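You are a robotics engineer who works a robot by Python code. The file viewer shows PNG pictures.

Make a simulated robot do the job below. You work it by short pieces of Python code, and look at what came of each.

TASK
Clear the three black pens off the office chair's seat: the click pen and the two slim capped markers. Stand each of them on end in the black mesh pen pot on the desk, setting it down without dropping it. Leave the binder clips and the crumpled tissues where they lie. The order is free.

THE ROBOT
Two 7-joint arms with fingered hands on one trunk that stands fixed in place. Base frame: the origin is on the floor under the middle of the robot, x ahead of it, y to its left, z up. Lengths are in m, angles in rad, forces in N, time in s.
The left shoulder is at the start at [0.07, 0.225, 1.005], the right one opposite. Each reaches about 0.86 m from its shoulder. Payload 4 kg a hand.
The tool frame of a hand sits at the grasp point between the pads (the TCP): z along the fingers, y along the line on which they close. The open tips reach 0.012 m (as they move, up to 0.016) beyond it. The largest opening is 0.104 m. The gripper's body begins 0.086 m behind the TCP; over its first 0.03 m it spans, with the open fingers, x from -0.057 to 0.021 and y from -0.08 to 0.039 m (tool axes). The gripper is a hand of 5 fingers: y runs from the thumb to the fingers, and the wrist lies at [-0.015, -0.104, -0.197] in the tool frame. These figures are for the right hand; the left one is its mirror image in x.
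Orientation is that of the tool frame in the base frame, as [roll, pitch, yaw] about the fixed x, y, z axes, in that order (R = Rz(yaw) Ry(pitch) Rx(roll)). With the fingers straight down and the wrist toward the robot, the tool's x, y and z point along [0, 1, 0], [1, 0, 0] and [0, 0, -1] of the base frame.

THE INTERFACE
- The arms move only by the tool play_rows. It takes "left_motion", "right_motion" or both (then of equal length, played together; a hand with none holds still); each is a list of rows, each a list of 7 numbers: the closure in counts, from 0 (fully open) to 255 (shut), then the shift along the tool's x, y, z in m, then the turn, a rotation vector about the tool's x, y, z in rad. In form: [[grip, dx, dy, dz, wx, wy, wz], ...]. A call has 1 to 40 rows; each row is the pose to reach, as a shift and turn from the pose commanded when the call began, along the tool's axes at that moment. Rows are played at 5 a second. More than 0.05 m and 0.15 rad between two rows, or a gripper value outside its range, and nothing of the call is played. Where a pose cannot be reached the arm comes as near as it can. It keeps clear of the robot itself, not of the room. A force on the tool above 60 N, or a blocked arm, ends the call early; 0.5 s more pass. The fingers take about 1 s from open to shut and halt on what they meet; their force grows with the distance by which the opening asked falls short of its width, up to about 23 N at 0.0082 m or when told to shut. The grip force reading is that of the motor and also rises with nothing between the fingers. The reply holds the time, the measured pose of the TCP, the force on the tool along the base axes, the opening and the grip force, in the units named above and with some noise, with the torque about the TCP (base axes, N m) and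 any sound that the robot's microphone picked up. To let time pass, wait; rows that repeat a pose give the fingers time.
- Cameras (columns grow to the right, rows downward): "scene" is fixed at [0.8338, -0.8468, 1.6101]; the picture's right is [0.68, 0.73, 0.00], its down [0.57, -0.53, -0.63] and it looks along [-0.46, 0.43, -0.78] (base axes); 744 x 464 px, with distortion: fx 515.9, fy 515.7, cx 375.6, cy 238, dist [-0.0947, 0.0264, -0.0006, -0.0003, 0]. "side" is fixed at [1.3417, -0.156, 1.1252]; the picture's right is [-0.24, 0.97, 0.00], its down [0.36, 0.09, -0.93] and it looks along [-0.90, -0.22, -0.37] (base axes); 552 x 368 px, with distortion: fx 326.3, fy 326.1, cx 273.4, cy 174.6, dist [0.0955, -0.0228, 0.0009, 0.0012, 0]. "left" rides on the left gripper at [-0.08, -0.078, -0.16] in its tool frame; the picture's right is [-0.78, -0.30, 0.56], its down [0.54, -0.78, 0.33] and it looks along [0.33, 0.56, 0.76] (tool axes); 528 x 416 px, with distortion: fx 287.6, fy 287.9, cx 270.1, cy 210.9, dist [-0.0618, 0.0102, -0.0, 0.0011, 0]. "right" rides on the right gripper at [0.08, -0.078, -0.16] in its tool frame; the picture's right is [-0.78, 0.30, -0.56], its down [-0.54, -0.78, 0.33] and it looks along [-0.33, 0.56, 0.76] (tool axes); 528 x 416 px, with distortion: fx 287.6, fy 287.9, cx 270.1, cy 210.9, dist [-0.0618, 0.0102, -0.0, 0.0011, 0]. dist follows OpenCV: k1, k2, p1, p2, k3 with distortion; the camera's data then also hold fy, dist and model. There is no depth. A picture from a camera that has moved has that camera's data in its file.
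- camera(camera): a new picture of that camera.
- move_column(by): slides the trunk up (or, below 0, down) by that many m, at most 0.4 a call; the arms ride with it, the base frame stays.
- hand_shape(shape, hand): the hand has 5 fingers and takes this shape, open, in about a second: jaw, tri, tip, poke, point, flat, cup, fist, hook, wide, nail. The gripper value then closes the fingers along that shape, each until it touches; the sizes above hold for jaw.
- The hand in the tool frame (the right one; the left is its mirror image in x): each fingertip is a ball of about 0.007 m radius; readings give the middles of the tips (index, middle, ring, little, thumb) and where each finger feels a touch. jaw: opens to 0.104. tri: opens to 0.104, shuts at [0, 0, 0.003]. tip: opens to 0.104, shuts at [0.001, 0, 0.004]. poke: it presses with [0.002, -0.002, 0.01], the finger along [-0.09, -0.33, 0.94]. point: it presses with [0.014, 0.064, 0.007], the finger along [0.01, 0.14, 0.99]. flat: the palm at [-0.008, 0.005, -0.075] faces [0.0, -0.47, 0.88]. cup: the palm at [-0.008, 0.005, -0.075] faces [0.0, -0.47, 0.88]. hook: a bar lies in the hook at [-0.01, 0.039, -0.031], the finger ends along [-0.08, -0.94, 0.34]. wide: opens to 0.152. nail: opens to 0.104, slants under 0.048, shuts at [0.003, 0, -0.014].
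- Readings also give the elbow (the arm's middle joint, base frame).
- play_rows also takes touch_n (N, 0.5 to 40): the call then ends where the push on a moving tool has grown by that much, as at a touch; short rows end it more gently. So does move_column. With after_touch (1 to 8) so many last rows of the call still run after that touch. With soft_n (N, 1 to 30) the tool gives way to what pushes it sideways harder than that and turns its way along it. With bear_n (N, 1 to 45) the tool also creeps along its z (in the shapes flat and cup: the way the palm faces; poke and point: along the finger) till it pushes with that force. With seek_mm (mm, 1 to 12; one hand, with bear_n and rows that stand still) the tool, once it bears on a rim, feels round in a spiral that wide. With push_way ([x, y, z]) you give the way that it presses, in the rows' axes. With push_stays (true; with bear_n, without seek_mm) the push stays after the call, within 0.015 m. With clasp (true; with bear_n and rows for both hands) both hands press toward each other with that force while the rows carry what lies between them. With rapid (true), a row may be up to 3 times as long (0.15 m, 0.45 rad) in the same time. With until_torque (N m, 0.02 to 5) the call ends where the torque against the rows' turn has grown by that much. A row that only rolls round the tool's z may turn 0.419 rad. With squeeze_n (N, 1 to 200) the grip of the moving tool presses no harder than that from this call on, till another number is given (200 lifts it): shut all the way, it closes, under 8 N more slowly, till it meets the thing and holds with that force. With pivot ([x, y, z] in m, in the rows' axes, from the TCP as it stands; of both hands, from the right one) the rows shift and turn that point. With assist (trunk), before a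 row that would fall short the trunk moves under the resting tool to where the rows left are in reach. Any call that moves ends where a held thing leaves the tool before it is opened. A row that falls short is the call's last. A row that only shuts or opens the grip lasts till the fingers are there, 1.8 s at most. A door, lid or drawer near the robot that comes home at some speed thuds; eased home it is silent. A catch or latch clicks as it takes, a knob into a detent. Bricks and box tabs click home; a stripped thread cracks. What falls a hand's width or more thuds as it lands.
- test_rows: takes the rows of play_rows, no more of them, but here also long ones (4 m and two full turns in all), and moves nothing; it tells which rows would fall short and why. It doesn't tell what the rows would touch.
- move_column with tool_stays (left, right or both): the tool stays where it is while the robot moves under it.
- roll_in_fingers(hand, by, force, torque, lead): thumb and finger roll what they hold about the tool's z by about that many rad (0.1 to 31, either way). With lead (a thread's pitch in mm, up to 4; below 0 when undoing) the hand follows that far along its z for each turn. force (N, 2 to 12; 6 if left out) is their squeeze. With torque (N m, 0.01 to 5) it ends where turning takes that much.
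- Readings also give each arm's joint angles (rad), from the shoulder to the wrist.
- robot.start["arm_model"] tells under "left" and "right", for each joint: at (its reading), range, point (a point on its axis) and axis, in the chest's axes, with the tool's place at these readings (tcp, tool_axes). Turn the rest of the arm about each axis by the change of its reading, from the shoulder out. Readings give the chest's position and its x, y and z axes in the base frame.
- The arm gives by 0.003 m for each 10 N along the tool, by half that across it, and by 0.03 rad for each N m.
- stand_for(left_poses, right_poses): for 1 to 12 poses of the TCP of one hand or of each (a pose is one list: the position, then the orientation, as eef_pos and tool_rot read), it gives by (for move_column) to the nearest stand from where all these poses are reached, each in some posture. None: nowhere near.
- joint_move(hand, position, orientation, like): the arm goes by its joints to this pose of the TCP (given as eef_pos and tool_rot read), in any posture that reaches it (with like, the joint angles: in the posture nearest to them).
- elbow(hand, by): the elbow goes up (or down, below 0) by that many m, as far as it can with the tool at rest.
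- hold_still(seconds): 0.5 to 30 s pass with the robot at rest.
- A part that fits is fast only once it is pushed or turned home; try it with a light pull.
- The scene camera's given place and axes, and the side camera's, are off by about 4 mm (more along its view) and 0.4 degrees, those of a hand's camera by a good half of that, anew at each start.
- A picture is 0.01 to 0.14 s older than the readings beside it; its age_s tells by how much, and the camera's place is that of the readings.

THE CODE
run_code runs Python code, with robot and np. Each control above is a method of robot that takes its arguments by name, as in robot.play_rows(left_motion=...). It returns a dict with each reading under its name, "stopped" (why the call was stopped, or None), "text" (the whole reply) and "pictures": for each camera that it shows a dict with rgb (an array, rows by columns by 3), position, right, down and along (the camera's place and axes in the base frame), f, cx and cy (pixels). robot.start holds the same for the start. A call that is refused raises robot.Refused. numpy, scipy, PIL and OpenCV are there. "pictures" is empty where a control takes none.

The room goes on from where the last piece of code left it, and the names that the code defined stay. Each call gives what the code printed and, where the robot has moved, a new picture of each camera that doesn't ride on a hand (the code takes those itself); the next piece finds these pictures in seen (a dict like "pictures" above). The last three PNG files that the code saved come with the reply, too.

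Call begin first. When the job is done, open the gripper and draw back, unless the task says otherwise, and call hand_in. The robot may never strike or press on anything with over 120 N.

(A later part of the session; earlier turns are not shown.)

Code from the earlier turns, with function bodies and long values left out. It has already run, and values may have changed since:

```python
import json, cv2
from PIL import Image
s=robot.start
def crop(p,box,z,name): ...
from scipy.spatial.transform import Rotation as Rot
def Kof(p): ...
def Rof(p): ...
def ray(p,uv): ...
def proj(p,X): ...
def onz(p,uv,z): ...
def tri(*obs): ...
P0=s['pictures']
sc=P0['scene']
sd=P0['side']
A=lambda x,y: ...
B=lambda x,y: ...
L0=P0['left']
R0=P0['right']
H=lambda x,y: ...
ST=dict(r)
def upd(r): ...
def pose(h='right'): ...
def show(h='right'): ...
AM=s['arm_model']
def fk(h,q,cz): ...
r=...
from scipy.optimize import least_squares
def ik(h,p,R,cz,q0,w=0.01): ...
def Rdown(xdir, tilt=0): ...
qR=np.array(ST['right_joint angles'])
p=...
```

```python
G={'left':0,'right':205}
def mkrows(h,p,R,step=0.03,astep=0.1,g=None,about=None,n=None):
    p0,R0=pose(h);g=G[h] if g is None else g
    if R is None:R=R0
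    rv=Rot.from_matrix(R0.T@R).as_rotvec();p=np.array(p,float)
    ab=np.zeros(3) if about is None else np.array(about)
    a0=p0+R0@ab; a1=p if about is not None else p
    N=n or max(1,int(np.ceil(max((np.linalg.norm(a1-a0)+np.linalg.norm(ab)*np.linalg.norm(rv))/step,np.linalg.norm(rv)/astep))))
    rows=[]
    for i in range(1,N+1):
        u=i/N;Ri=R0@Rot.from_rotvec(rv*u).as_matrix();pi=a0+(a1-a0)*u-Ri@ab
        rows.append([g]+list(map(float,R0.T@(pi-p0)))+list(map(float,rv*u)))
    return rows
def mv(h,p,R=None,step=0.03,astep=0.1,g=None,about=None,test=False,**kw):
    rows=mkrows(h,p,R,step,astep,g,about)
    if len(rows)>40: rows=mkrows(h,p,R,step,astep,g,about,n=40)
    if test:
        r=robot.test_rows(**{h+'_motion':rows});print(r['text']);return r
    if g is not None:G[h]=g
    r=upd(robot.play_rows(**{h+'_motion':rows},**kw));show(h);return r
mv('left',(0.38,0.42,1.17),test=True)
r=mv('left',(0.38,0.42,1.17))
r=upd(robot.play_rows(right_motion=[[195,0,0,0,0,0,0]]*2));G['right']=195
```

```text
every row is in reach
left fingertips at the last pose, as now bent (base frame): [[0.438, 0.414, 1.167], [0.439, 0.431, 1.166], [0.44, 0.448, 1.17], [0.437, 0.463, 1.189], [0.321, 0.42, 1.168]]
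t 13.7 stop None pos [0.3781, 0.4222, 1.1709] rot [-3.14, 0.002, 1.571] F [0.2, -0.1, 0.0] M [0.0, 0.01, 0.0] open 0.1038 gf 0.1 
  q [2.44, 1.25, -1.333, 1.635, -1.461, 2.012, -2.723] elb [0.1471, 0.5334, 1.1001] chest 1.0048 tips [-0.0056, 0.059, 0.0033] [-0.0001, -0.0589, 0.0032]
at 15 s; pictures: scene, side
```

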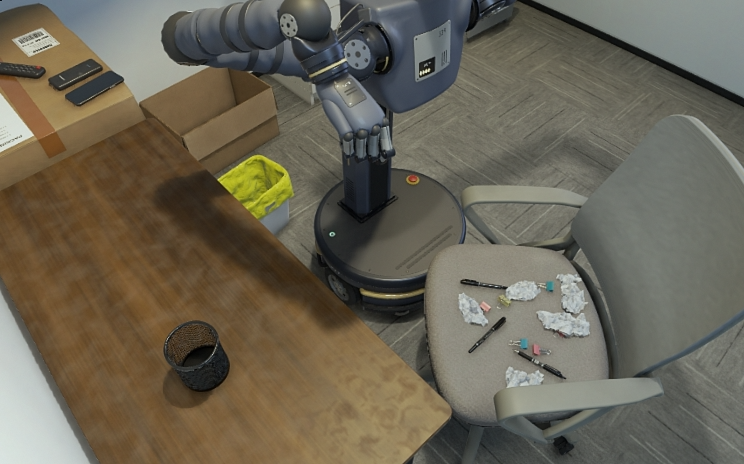

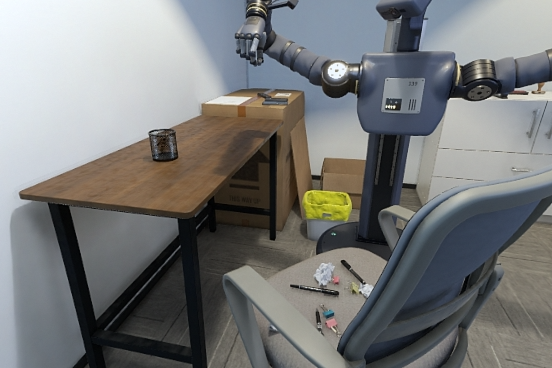

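```python
def cam(h='right',name=None,box=None,z=2):
    p=robot.camera(camera=h)['pictures'][h]
    if name: crop(p,box or (0,0,p['rgb'].shape[1],p['rgb'].shape[0]),z,name)
    return p
Rp=Rdown((0,1),-0.5)
mv('right',(0.36,-0.68,1.0),Rp,test=True)
mv('right',(0.36,-0.68,1.0),Rp)
pp1=cam('right','a.png')
Rp=Rdown((0,1),-1.1)
mv('right',(0.33,-0.78,0.96),Rp,test=True)
mv('right',(0.33,-0.78,0.96),Rp)
pp2=cam('right','b.png')
```

```text
every row is in reach
right fingertips at the last pose, as now bent (base frame): [[0.38, -0.672, 1.011], [0.356, -0.665, 1.047], [0.353, -0.675, 1.06], [0.351, -0.682, 1.072], [0.34, -0.67, 1.012]]
t 17.1 stop None pos [0.358, -0.6787, 0.9999] rot [-3.138, 0.499, 1.581] F [-0.2, 0.4, 0.2] M [-0.04, 0.01, -0.01] open 0.0229 gf 0.0 
  q [0.916, 2.065, -0.698, 1.696, 1.611, -1.059, -0.33] elb [-0.0352, -0.5236, 1.1057] chest 1.0042 tips [0.0013, 0.0204, -0.013] [0.0032, -0.0201, -0.0153]
every row is in reach
right fingertips at the last pose, as now bent (base frame): [[0.352, -0.768, 0.964], [0.328, -0.742, 0.99], [0.325, -0.743, 1.007], [0.323, -0.742, 1.021], [0.312, -0.766, 0.964]]
t 19.0 stop None pos [0.3319, -0.7809, 0.9606] rot [3.141, 1.099, 1.565] F [-0.4, 0.0, 0.4] M [-0.02, -0.01, -0.04] open 0.0229 gf 0.0 
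  q [1.031, 2.142, -1.154, 1.836, 0.724, -0.646, -0.012] elb [-0.0642, -0.5117, 1.0948] chest 1.0042 tips [0.0013, 0.0204, -0.013] [0.0032, -0.0201, -0.0153]
at 19 s; pictures: scene, side, a.png, b.png
```

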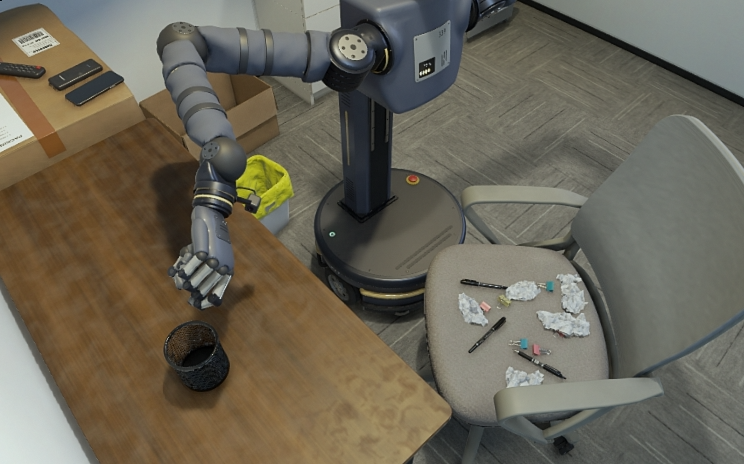

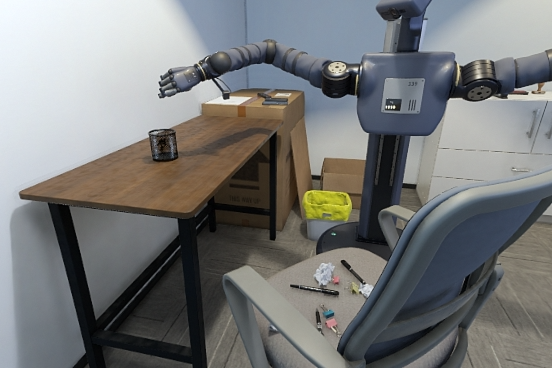

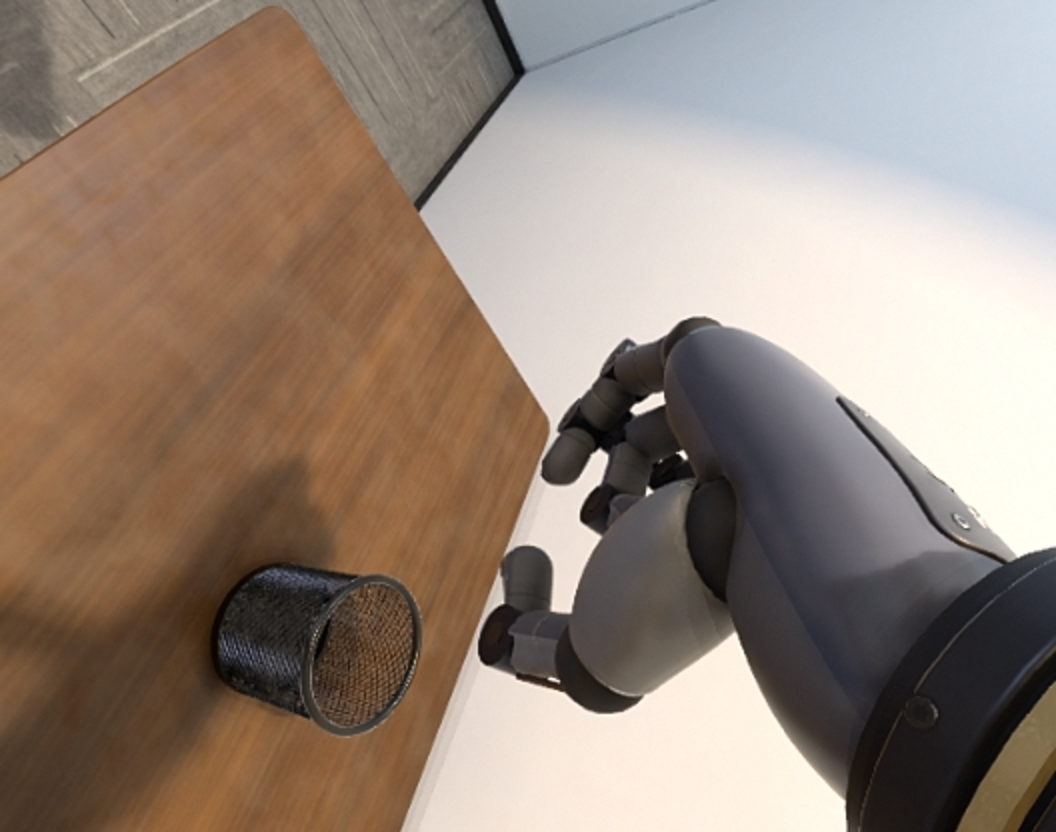

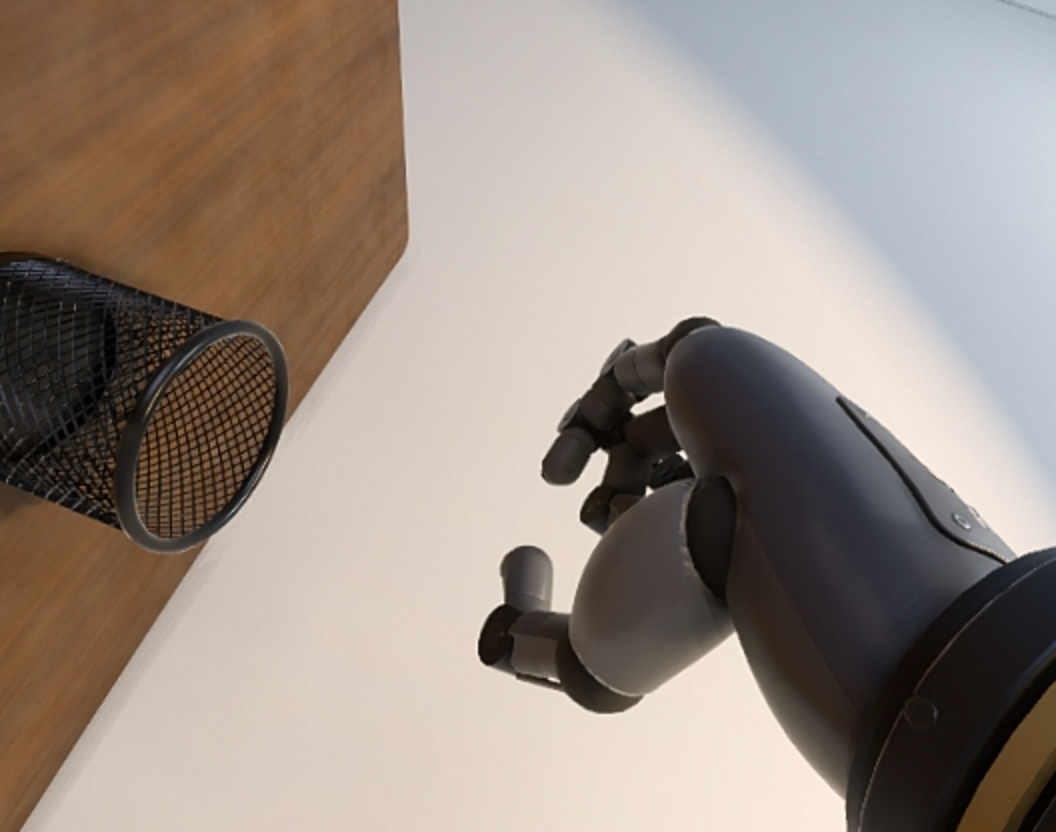

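```python
pts1=[(375,578),(405,590),(418,630),(408,682),(380,718),(345,733),(315,715),(307,672),(318,622),(345,590)]
pts2=[(240,326),(272,343),(283,390),(268,450),(225,515),(170,547),(135,530),(125,480),(143,415),(190,350)]
def rimres(x):
    o=[]
    for p,pts in((pp1,pts1),(pp2,pts2)):
        for uv in pts:
            X=onz(p,H(*uv),x[2]);o.append(np.hypot(X[0]-x[0],X[1]-x[1])-x[3])
    return np.array(o)
o=least_squares(rimres,[0.33,-0.8,0.83,0.045]);print(o.x,np.abs(o.fun).max())
POT=o.x.copy()
print('desk corner',tri((pp1,H(550,425)),(pp2,H(408,245))))
mv('right',(0.36,-0.62,1.0),Rdown((0,1),-0.4))
mv('right',(0.48,-0.28,0.90),Rdown((0,1),0),test=True)
mv('right',(0.48,-0.28,0.90),Rdown((0,1),0))
```

```text
[ 0.3323 -0.7997  0.8345  0.0438] 0.0014012355493942183
desk corner (array([ 0.6898, -1.0197,  0.7379]), [0.0015, 0.0015])
t 20.8 stop None pos [0.3595, -0.62, 0.9989] rot [3.14, 0.4, 1.57] F [-0.3, -0.8, 0.0] M [0.03, 0.01, -0.04] open 0.0229 gf 0.0 
  q [0.894, 2.114, -0.653, 1.834, 1.679, -1.086, -0.173] elb [-0.0444, -0.5131, 1.1158] chest 1.0042 tips [0.0013, 0.0204, -0.013] [0.0032, -0.0201, -0.0153]
every row is in reach
right fingertips at the last pose, as now bent (base frame): [[0.501, -0.278, 0.913], [0.477, -0.289, 0.948], [0.474, -0.305, 0.955], [0.472, -0.317, 0.962], [0.461, -0.277, 0.915]]
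t 23.9 stop None pos [0.4814, -0.2796, 0.898] rot [-3.139, 0.0, 1.569] F [-0.4, -0.2, 1.0] M [0.01, 0.03, 0.0] open 0.0229 gf 0.0 
  q [-0.347, 2.169, 0.436, 2.196, 1.463, -0.876, 1.079] elb [0.1541, -0.4951, 1.1807] chest 1.0029 tips [0.0013, 0.0204, -0.013] [0.0032, -0.0201, -0.0153]
at 24 s; pictures: scene, side
```

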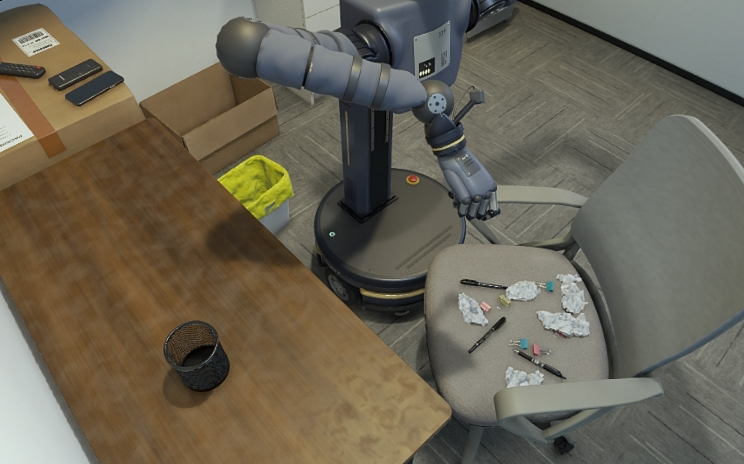

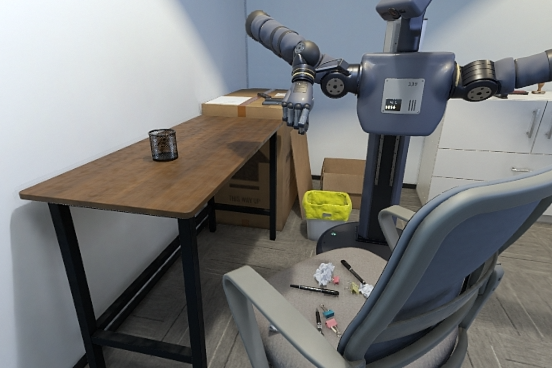

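```python
r=upd(robot.move_column(by=-0.10));show()
mv('right',(0.53,-0.25,0.66),Rdown((0,1),0),test=True)
mv('right',(0.53,-0.25,0.66),Rdown((0,1),0),step=0.02)
ps1=cam('right','a.png')
```

```text
t 25.7 stop None pos [0.4806, -0.2795, 0.799] rot [-3.14, 0.002, 1.569] F [0.2, -0.5, 0.2] M [0.01, -0.01, 0.03] open 0.0229 gf 0.1 
  q [-0.351, 2.166, 0.436, 2.197, 1.454, -0.876, 1.082] elb [0.1532, -0.4954, 1.0797] chest 0.9058 tips [0.0013, 0.0204, -0.013] [0.0032, -0.0201, -0.0153]
every row is in reach
right fingertips at the last pose, as now bent (base frame): [[0.551, -0.248, 0.673], [0.526, -0.259, 0.708], [0.523, -0.275, 0.715], [0.521, -0.287, 0.722], [0.511, -0.247, 0.675]]
t 27.7 stop None pos [0.5301, -0.2494, 0.6597] rot [-3.139, 0.002, 1.569] F [-0.1, 0.2, -0.2] M [0.0, 0.03, 0.03] open 0.0229 gf 0.0 
  q [-0.895, 2.33, 0.529, 2.07, 0.932, -0.712, 1.548] elb [0.2637, -0.4546, 1.0401] chest 0.9058 tips [0.0013, 0.0204, -0.013] [0.0032, -0.0201, -0.0153]
at 28 s; pictures: scene, side, a.png
```

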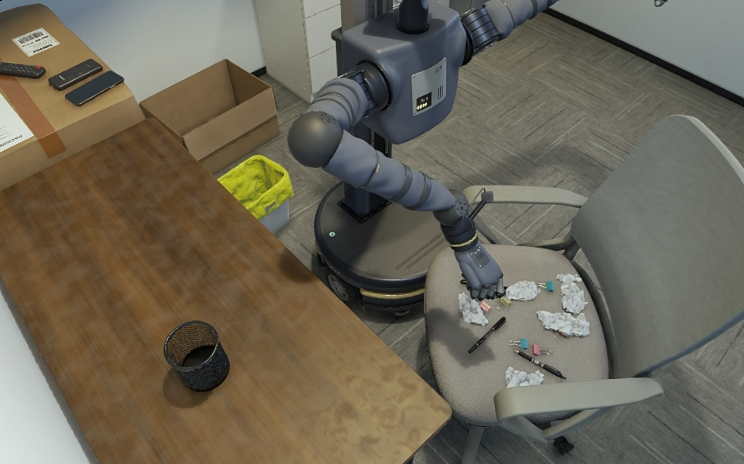

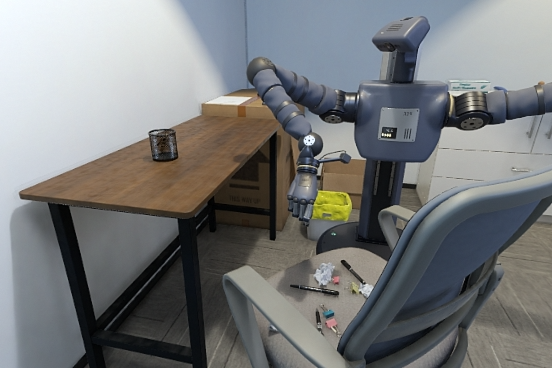

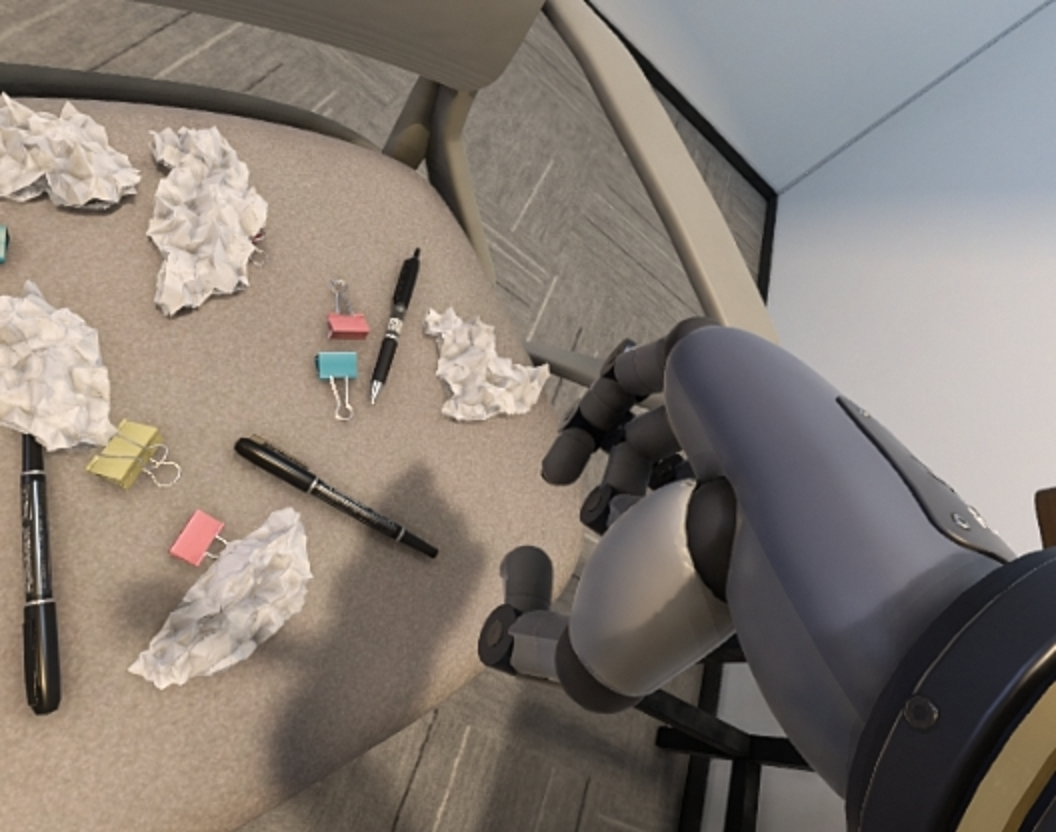

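```python
r=upd(robot.move_column(by=-0.09));show()
mv('right',(0.572,-0.27,0.52),Rdown((0,1),0),test=True)
mv('right',(0.572,-0.27,0.52),Rdown((0,1),0),step=0.015)
ps2=cam('right','a.png')
```

```text
t 29.3 stop None pos [0.5296, -0.2505, 0.5709] rot [-3.14, 0.002, 1.569] F [0.2, -0.5, -0.6] M [0.01, 0.01, 0.02] open 0.0229 gf 0.0 
  q [-0.895, 2.323, 0.534, 2.072, 0.935, -0.717, 1.539] elb [0.2629, -0.4565, 0.9483] chest 0.8155 tips [0.0013, 0.0204, -0.013] [0.0032, -0.0201, -0.0153]
every row is in reach
right fingertips at the last pose, as now bent (base frame): [[0.593, -0.268, 0.532], [0.569, -0.279, 0.567], [0.566, -0.295, 0.574], [0.564, -0.307, 0.581], [0.553, -0.267, 0.534]]
t 30.8 stop None pos [0.5721, -0.2707, 0.5189] rot [3.14, -0.005, 1.571] F [-0.4, -0.2, 0.0] M [-0.02, -0.01, 0.0] open 0.0229 gf 0.1 
  q [-1.082, 2.365, 0.553, 1.862, 0.86, -0.592, 1.543] elb [0.2898, -0.4507, 0.9143] chest 0.8155 tips [0.0013, 0.0204, -0.013] [0.0032, -0.0201, -0.0153]
at 31 s; pictures: scene, side, a.png
```

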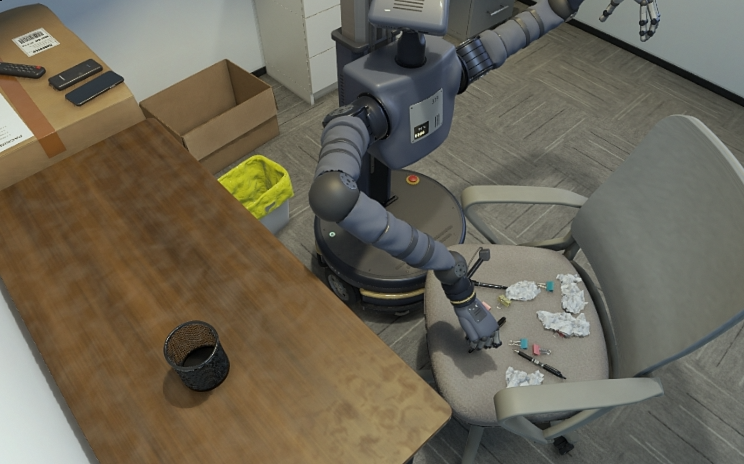

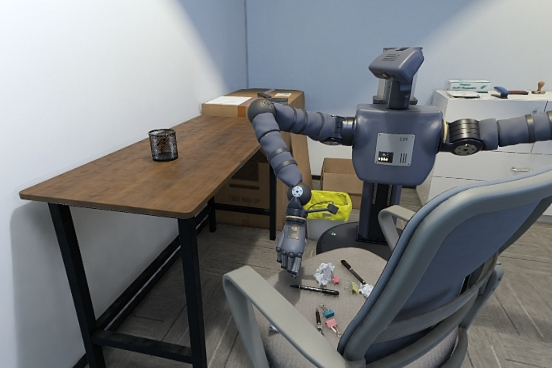

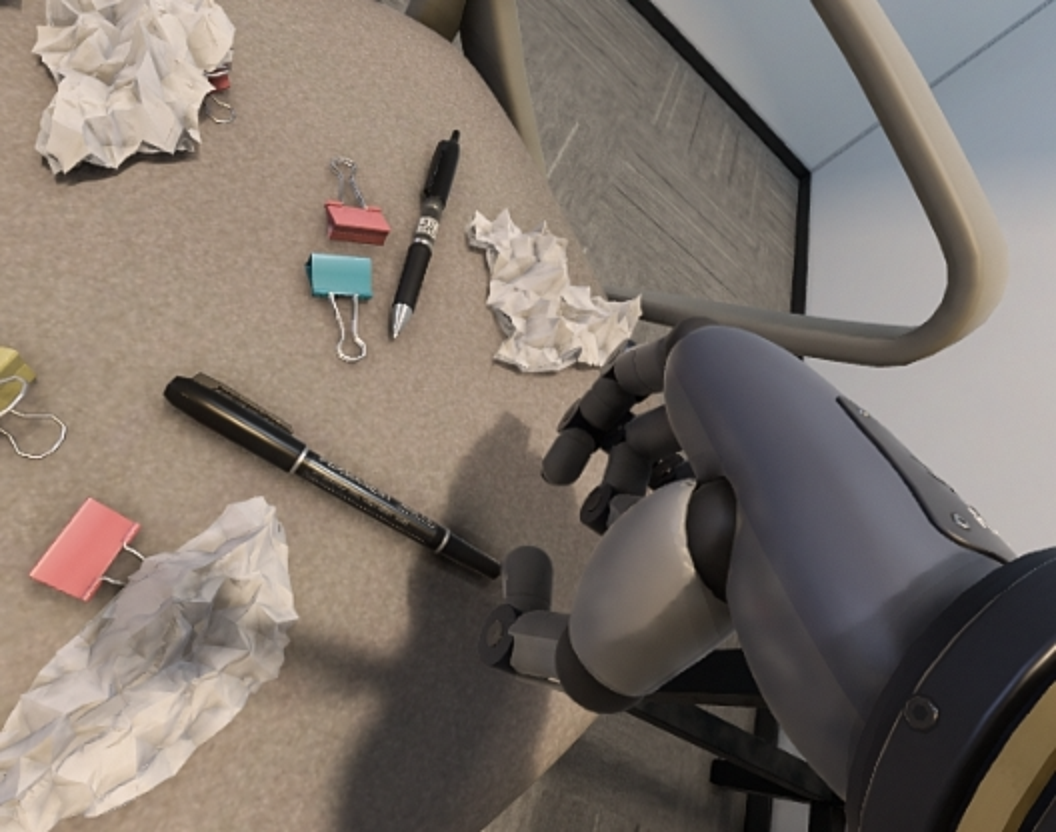

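```python
for n,a,b,c in [('m2 cap',(238,444),(168,387),(120,355)),('m2 ring',(314,485),(300,459),None),('m2 ring2',(402,535),(442,541),None),('m2 tail',(436,554),(498,571),(228,416)),('ck tip',(373,403),(394,338),(200,338)),('ck btn',(418,249),(457,131),(239,258)),('ck lab',(396,327),(427,227),None)]:
    ob=[(ps1,H(*a)),(ps2,H(*b))]
    print(n,tri(*ob), tri(*ob,(R0,H(*c))) if c else '', onz(ps2,H(*b),0.469))
p0,Rr=pose()
tips=np.array(ST['right_fingertips'])
print(proj(ps2,p0+tips@Rr.T)*2+0.5)
print('cam in tool',Rr.T@(ps2['position']-p0))
crop(ps2,(70,170,290,310),5,'a.png')
```

```text
m2 cap (array([ 0.5723, -0.1496,  0.4669]), [0.0002, 0.0002]) (array([ 0.5739, -0.1495,  0.465 ]), [0.0011, 0.0007, 0.0018]) [ 0.5718 -0.1501  0.469 ]
m2 ring (array([ 0.5736, -0.1989,  0.4666]), [0.0004, 0.0004])  [ 0.5731 -0.199   0.469 ]
m2 ring2 (array([ 0.5715, -0.2604,  0.4709]), [0.0003, 0.0003])  [ 0.5725 -0.261   0.469 ]
m2 tail (array([ 0.5684, -0.2833,  0.4799]), [0.0004, 0.0004]) (array([ 0.5738, -0.288 ,  0.4688]), [0.002, 0.0009, 0.0027]) [ 0.5729 -0.2883  0.469 ]
ck tip (array([ 0.6447, -0.2047,  0.4625]), [0.0004, 0.0004]) (array([ 0.6483, -0.2044,  0.4596]), [0.0019, 0.0015, 0.0032]) [ 0.6403 -0.2047  0.469 ]
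ck btn (array([ 0.7761, -0.1729,  0.4707]), [0.0009, 0.0009]) (array([ 0.783 , -0.1729,  0.4648]), [0.0015, 0.001, 0.0006]) [ 0.7789 -0.1736  0.469 ]
ck lab (array([ 0.6986, -0.1898,  0.4756]), [0.0002, 0.0002])  [ 0.7054 -0.1899  0.469 ]
[[566.4305 466.1649]
 [646.2255 520.2392]
 [705.8768 555.6628]
 [755.8618 579.276 ]
 [528.5392 574.7585]]
cam in tool [ 0.0803 -0.0771 -0.1586]
at 31 s; pictures: a.png
```

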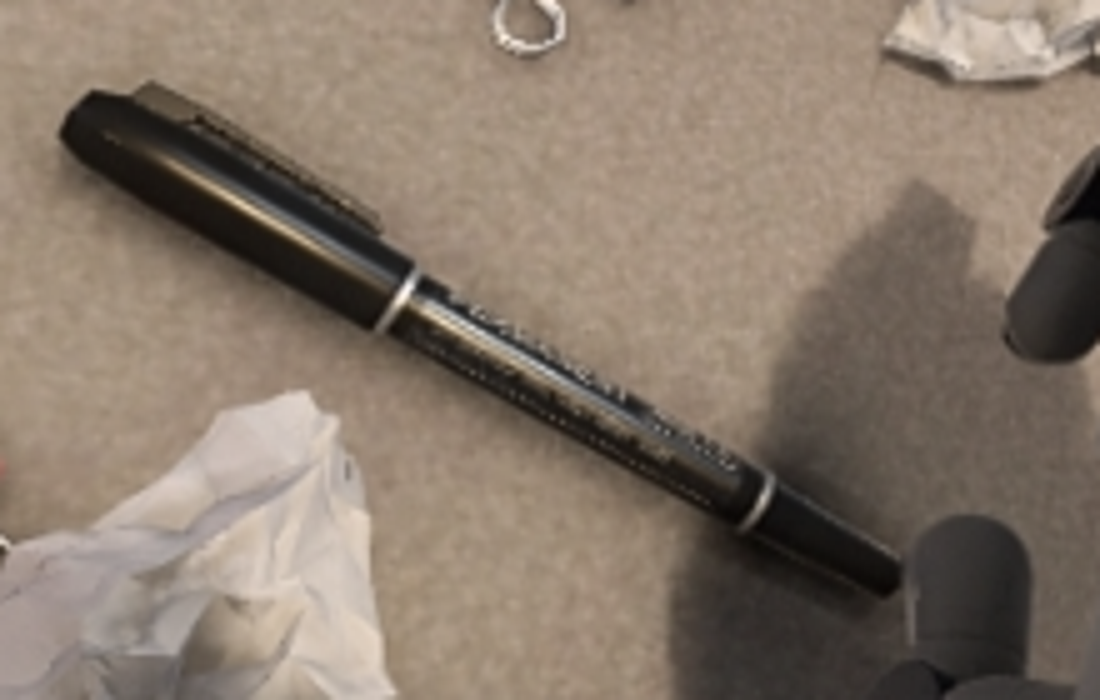

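```python
def tray(p,uv,h='right',PR=None):
    p0,Rr=PR or pose(h);o,d=ray(p,uv);return Rr.T@(o-p0),Rr.T@d
def onx(p,uv,x):
    o,d=tray(p,uv);return o+d*(x-o[0])/d[0]
for n,uv,x in [('mid DIP',(598,508),-0.009),('mid PIP',(630,438),-0.009),('idx DIP',(582,425),0.003),('idx PIP',(622,368),0.004),('thumb IP',(505,637),0.004)]:
    print(n,onx(ps2,H(*uv),x))
sdn=robot.camera(camera='side')['pictures']['side']
crop(sdn,(260,205,330,300),10,'b.png')
crop(ps2,(240,150,400,340),5,'a.png')
scn=robot.camera(camera='scene')['pictures']['scene']
crop(scn,(440,280,520,370),10,'c.png')
```

```text
mid DIP [-0.009   0.0076 -0.0224]
mid PIP [-0.009   0.0326 -0.0296]
idx DIP [ 0.003   0.0349 -0.0175]
idx PIP [ 0.004   0.0519 -0.0336]
thumb IP [ 0.004  -0.039  -0.0153]
at 31 s; pictures: b.png, a.png, c.png
```

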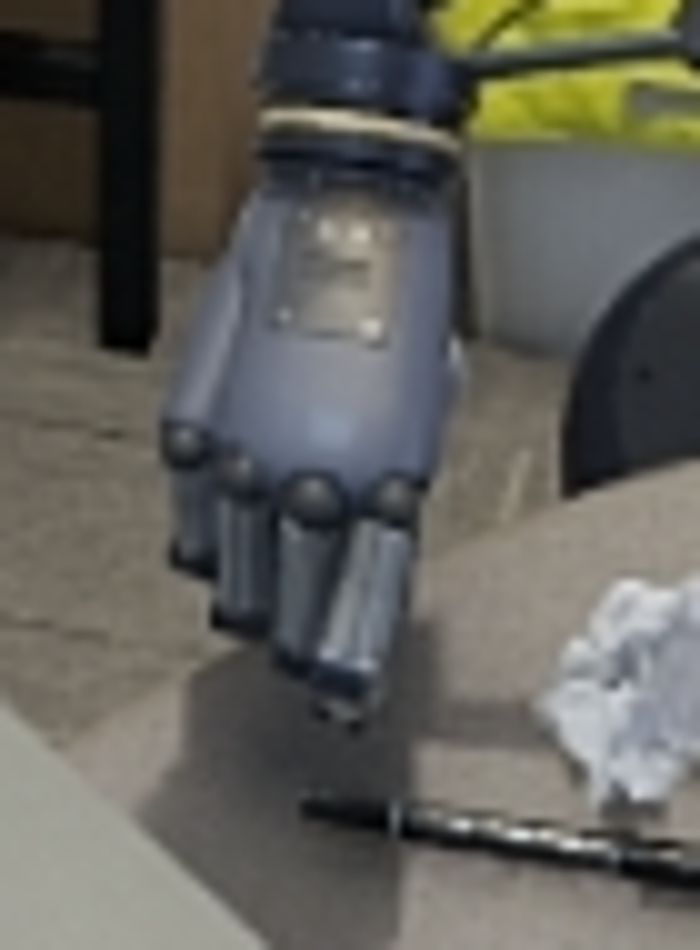

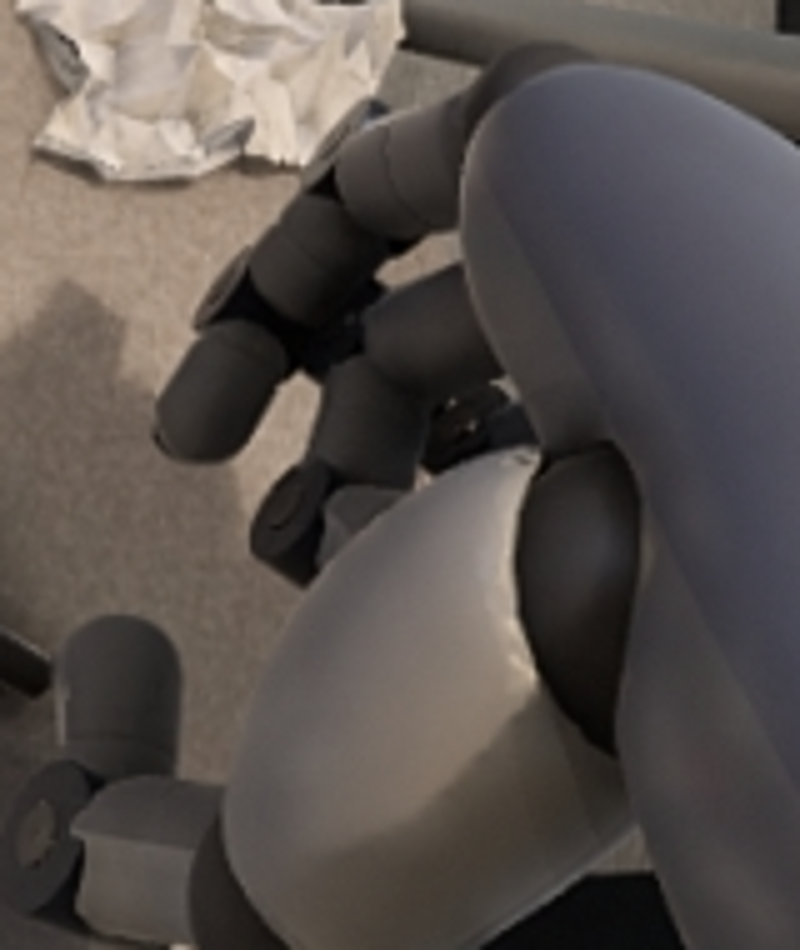

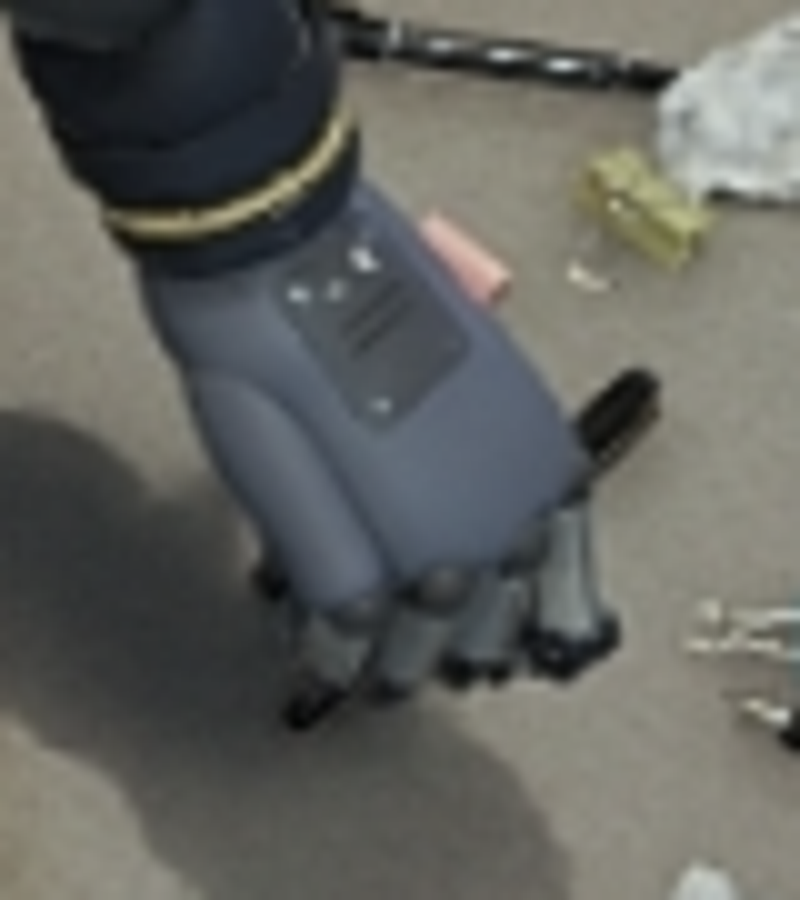

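```python
def ortho(p,z,xr=(0.38,0.82),yr=(-0.34,0.0),res=0.0004,name='a.png',marks=()):
    xs=np.arange(xr[1],xr[0],-res);ys=np.arange(yr[1],yr[0],-res)
    X,Y=np.meshgrid(xs,ys,indexing='ij');P=np.c_[X.ravel(),Y.ravel(),np.full(X.size,z)]
    c=(P-p['position'])@Rof(p).T;x=c[:,0]/c[:,2];y=c[:,1]/c[:,2];r2=x*x+y*y;k=p['dist']
    f=1+k[0]*r2+k[1]*r2*r2
    u=(x*f+2*k[2]*x*y+k[3]*(r2+2*x*x))*p['f']+p['cx'];v=(y*f+k[2]*(r2+2*y*y)+2*k[3]*x*y)*p['fy']+p['cy']
    im=cv2.remap(p['rgb'],u.reshape(X.shape).astype('f'),v.reshape(X.shape).astype('f'),cv2.INTER_CUBIC).copy()
    tp=lambda x,y:(int(round((yr[1]-y)/res)),int(round((xr[1]-x)/res)))
    for gx in np.arange(np.ceil(xr[0]/0.02)*0.02,xr[1],0.02):
        for gy in np.arange(np.ceil(yr[0]/0.02)*0.02,yr[1],0.02): cv2.circle(im,tp(gx,gy),1,(255,255,0),-1)
        cv2.putText(im,'%.2f'%gx,(2,tp(gx,0)[1]+4),0,0.4,(255,255,0),1)
    for gy in np.arange(np.ceil(yr[0]/0.02)*0.02,yr[1],0.02): cv2.putText(im,'%.2f'%gy,(tp(0,gy)[0]-20,12),0,0.4,(255,255,0),1)
    for m in marks: cv2.circle(im,tp(m[0],m[1]),int(m[2]/res) if len(m)>2 else 3,(255,0,0),1)
    Image.fromarray(im).save(name)
ortho(ps1,0.466,name='a.png')
ortho(ps2,0.466,xr=(0.48,0.80),yr=(-0.32,-0.10),res=0.0003,name='b.png')
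```

```text
at 31 s; pictures: a.png, b.png
```

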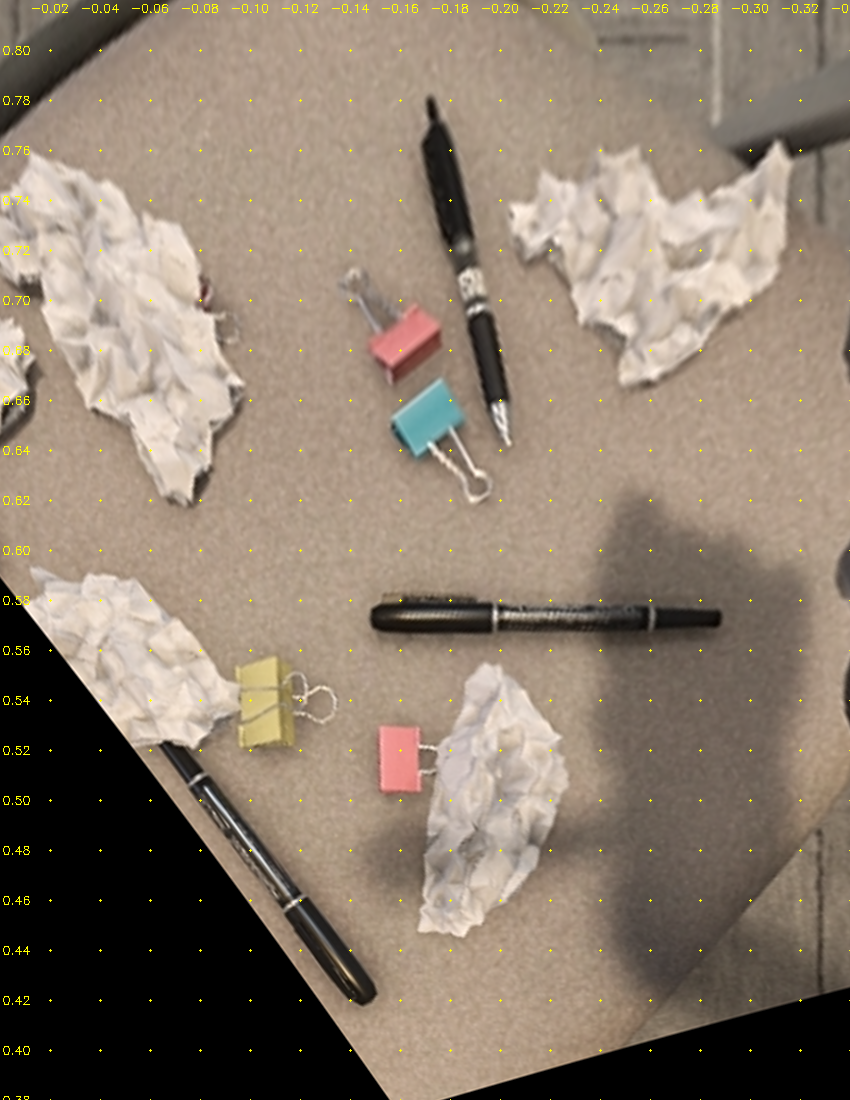

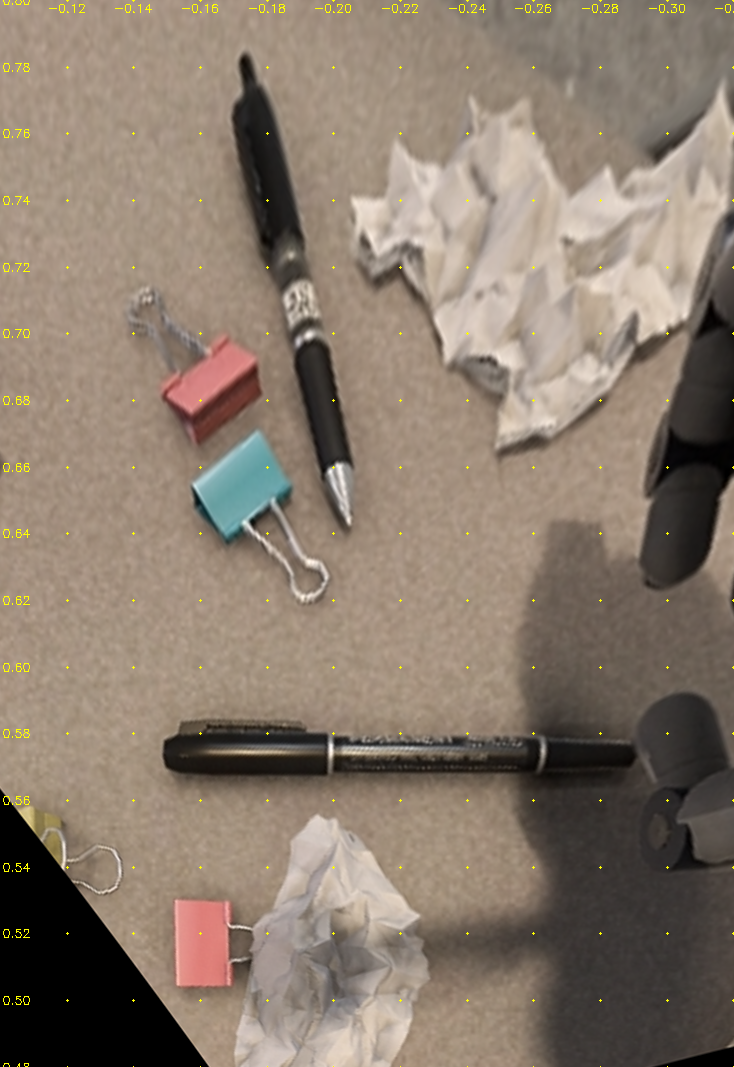

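```python
r=upd(robot.move_column(by=-0.035));show()
mv('right',(0.574,-0.272,0.469),Rdown((0,1),0),step=0.008,g=203,touch_n=4)
ps3=cam('right','a.png',(130,150,380,350),4)
for n,uv in [('tip',None)]: pass
p0,Rr=pose();print(np.array(ST['right_fingertips'])@Rr.T+p0)
ortho(ps3,0.466,xr=(0.52,0.63),yr=(-0.32,-0.13),res=0.0002,name='b.png')
```

```text
t 31.9 stop None pos [0.5723, -0.2709, 0.4831] rot [3.14, -0.004, 1.571] F [-0.6, -1.3, -0.2] M [-0.04, 0.0, -0.01] open 0.0229 gf 0.1 
  q [-1.082, 2.368, 0.548, 1.862, 0.852, -0.588, 1.553] elb [0.2926, -0.4472, 0.8823] chest 0.7819 tips [0.0013, 0.0204, -0.013] [0.0032, -0.0201, -0.0153]
t 32.9 stop None pos [0.5757, -0.2704, 0.4703] rot [3.14, -0.005, 1.569] F [-0.4, 0.4, 0.5] M [-0.01, -0.02, 0.0] open 0.0218 gf 0.1 
  q [-1.127, 2.368, 0.562, 1.841, 0.81, -0.585, 1.578] elb [0.2994, -0.4475, 0.8699] chest 0.7819 tips [0.0038, 0.018, -0.0132] [0.0025, -0.0187, -0.0143]
[[ 0.5937 -0.2667  0.4835]
 [ 0.5723 -0.2787  0.5184]
 [ 0.5692 -0.2961  0.5247]
 [ 0.5665 -0.3076  0.5323]
 [ 0.557  -0.2679  0.4846]]
at 33 s; pictures: scene, side, a.png, b.png
```

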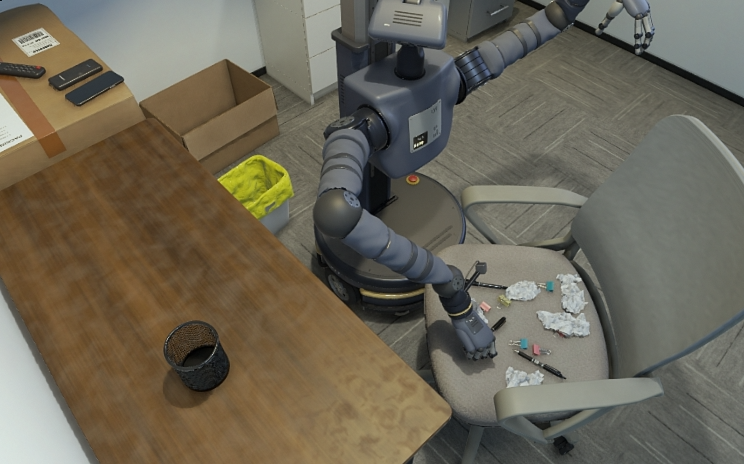

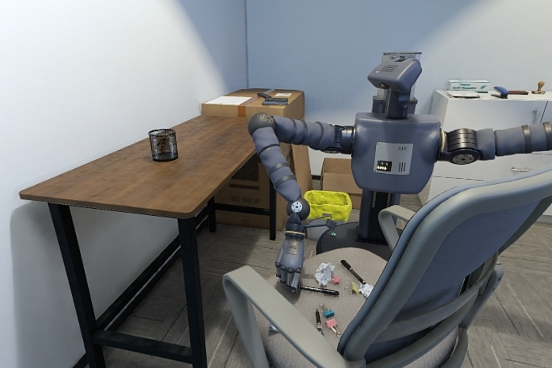

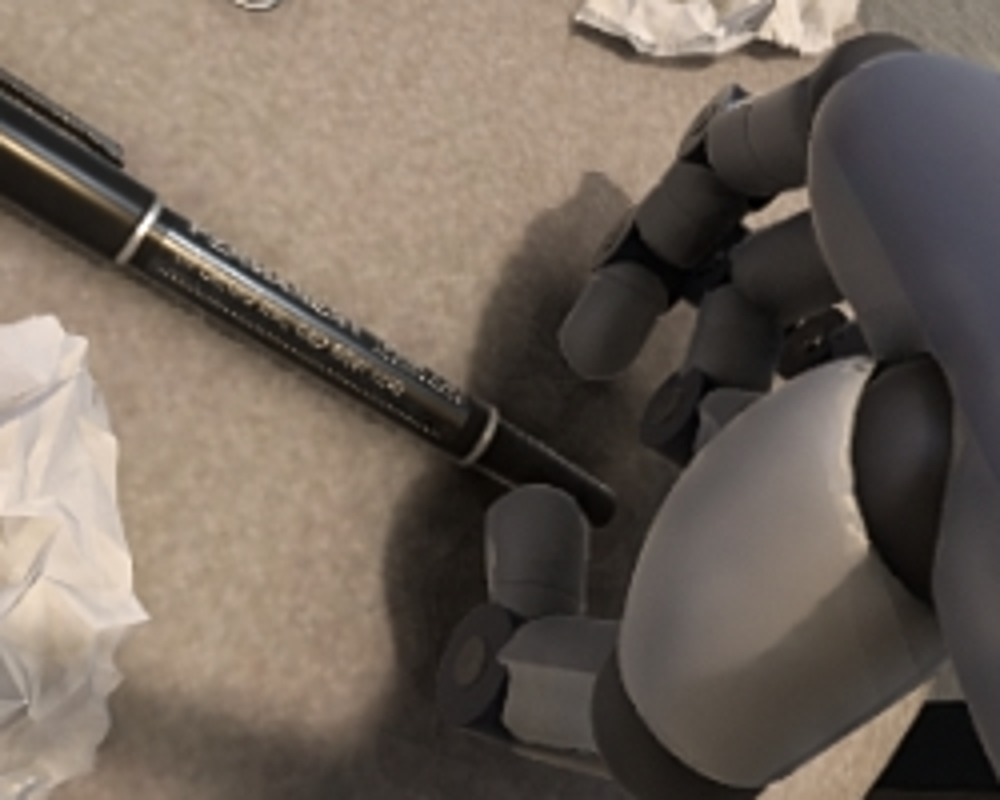

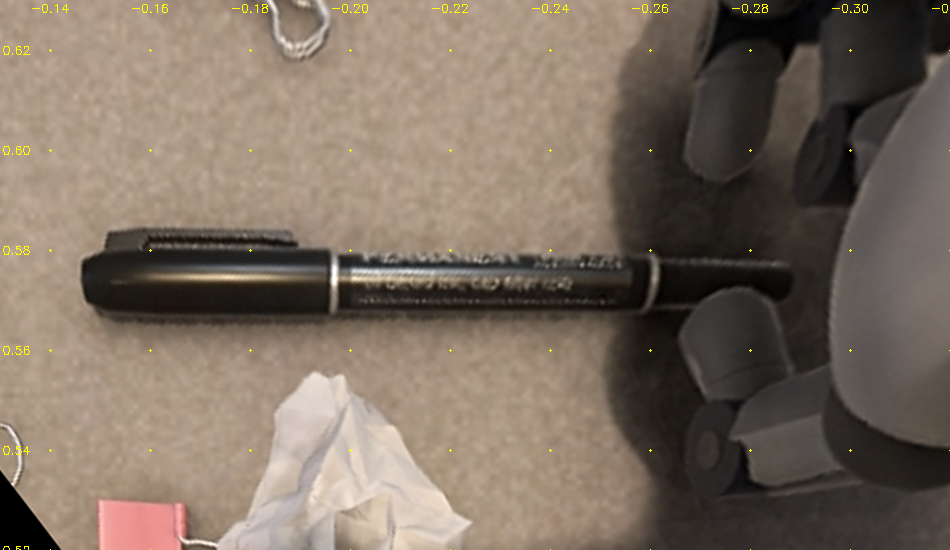

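```python
r=upd(robot.elbow(hand='right',by=-0.025));show()
mv('right',(0.5738,-0.272,0.464),Rdown((0,1),0),step=0.004,touch_n=3)
r=upd(robot.play_rows(right_motion=[[203,0,0,0.002*i,0,0,0] for i in range(1,9)],touch_n=2.5));show()
p=cam('right','a.png',(130,150,380,350),4)
print(r['text'])
```

```text
t 33.4 stop None pos [0.5756, -0.2705, 0.4702] rot [3.14, -0.004, 1.569] F [-0.6, 0.1, -0.3] M [-0.01, 0.0, -0.01] open 0.0218 gf 0.0 
  q [-1.127, 2.368, 0.562, 1.841, 0.81, -0.585, 1.578] elb [0.2994, -0.4475, 0.8699] chest 0.7819 tips [0.0038, 0.018, -0.0132] [0.0025, -0.0187, -0.0143]
t 34.2 stop None pos [0.5708, -0.273, 0.4623] rot [-3.138, 0.001, 1.579] F [-0.4, -1.4, -0.3] M [0.0, 0.02, 0.04] open 0.0218 gf 0.1 
  q [-1.141, 2.368, 0.56, 1.838, 0.796, -0.581, 1.578] elb [0.3015, -0.4492, 0.8656] chest 0.7819 tips [0.0038, 0.018, -0.0132] [0.0025, -0.0187, -0.0143]
t 35.8 stop stopped in row 5 (right hand): the force on the tool changed by as much as was asked; the commanded pose now lies on the row's line, as far along as the tool got pos [0.5722, -0.2732, 0.4584] rot [-3.138, 0.001, 1.579] F [0.8, -1.4, 1.3] M [0.03, -0.03, 0.0] open 0.0219 gf 0.1 
  q [-1.161, 2.372, 0.567, 1.827, 0.782, -0.579, 1.588] elb [0.3008, -0.4467, 0.8646] chest 0.7819 tips [0.0033, 0.018, -0.0144] [0.003, -0.0191, -0.0152]
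time_s: 35.8
left_eef_pos: [0.379, 0.4209, 0.9454]
left_tool_rot: [-3.14, 0.0, 1.571]
left_wrist_force: [-0.2, 0.2, 0.0]
left_moment: [-0.01, 0.0, -0.01]
left_opening: 0.1038
left_grasp_force: 0.0
left_shape: jaw
left_fingertips: [[-0.0056, 0.059, 0.0033], [0.0109, 0.0594, 0.0043], [0.0276, 0.0603, 0.0], [0.0426, 0.0569, -0.019], [-0.0001, -0.0589, 0.0032]]
left_joint angles: [2.456, 1.255, -1.356, 1.639, -1.457, 2.005, -2.724]
left_elbow: [0.1463, 0.5339, 0.8796]
right_eef_pos: [0.5722, -0.2732, 0.4584]
right_tool_rot: [-3.138, 0.001, 1.579]
right_wrist_force: [0.8, -1.4, 1.3]
right_moment: [0.03, -0.03, 0.0]
right_opening: 0.0219
right_grasp_force: 0.1
right_shape: nail
right_fingertips: [[0.0033, 0.018, -0.0144], [-0.0081, -0.0033, -0.0481], [-0.0254, -0.0064, -0.0545], [-0.0369, -0.009, -0.0622], [0.003, -0.0191, -0.0152]]
right_touch: [[0.0054, 0.0144, -0.0058], -, -, -, -]
right_joint angles: [-1.161, 2.372, 0.567, 1.827, 0.782, -0.579, 1.588]
right_elbow: [0.3008, -0.4467, 0.8646]
right joints allow a turn about the tool's z of: [0.524, -1.222]
trunk travel left (down, up): [-0.276, 0.664]
chest position: [0.0005, 0.001, 0.7819]
chest axes: [[1.0, 0.0, 0.0], [0.0, 1.0, -0.0001], [0.0, 0.0001, 1.0]]
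stopped in row 5 (right hand): the force on the tool changed by as much as was asked; the commanded pose now lies on the row's line, as far along as the tool got
at 36 s; pictures: scene, side, a.png
```

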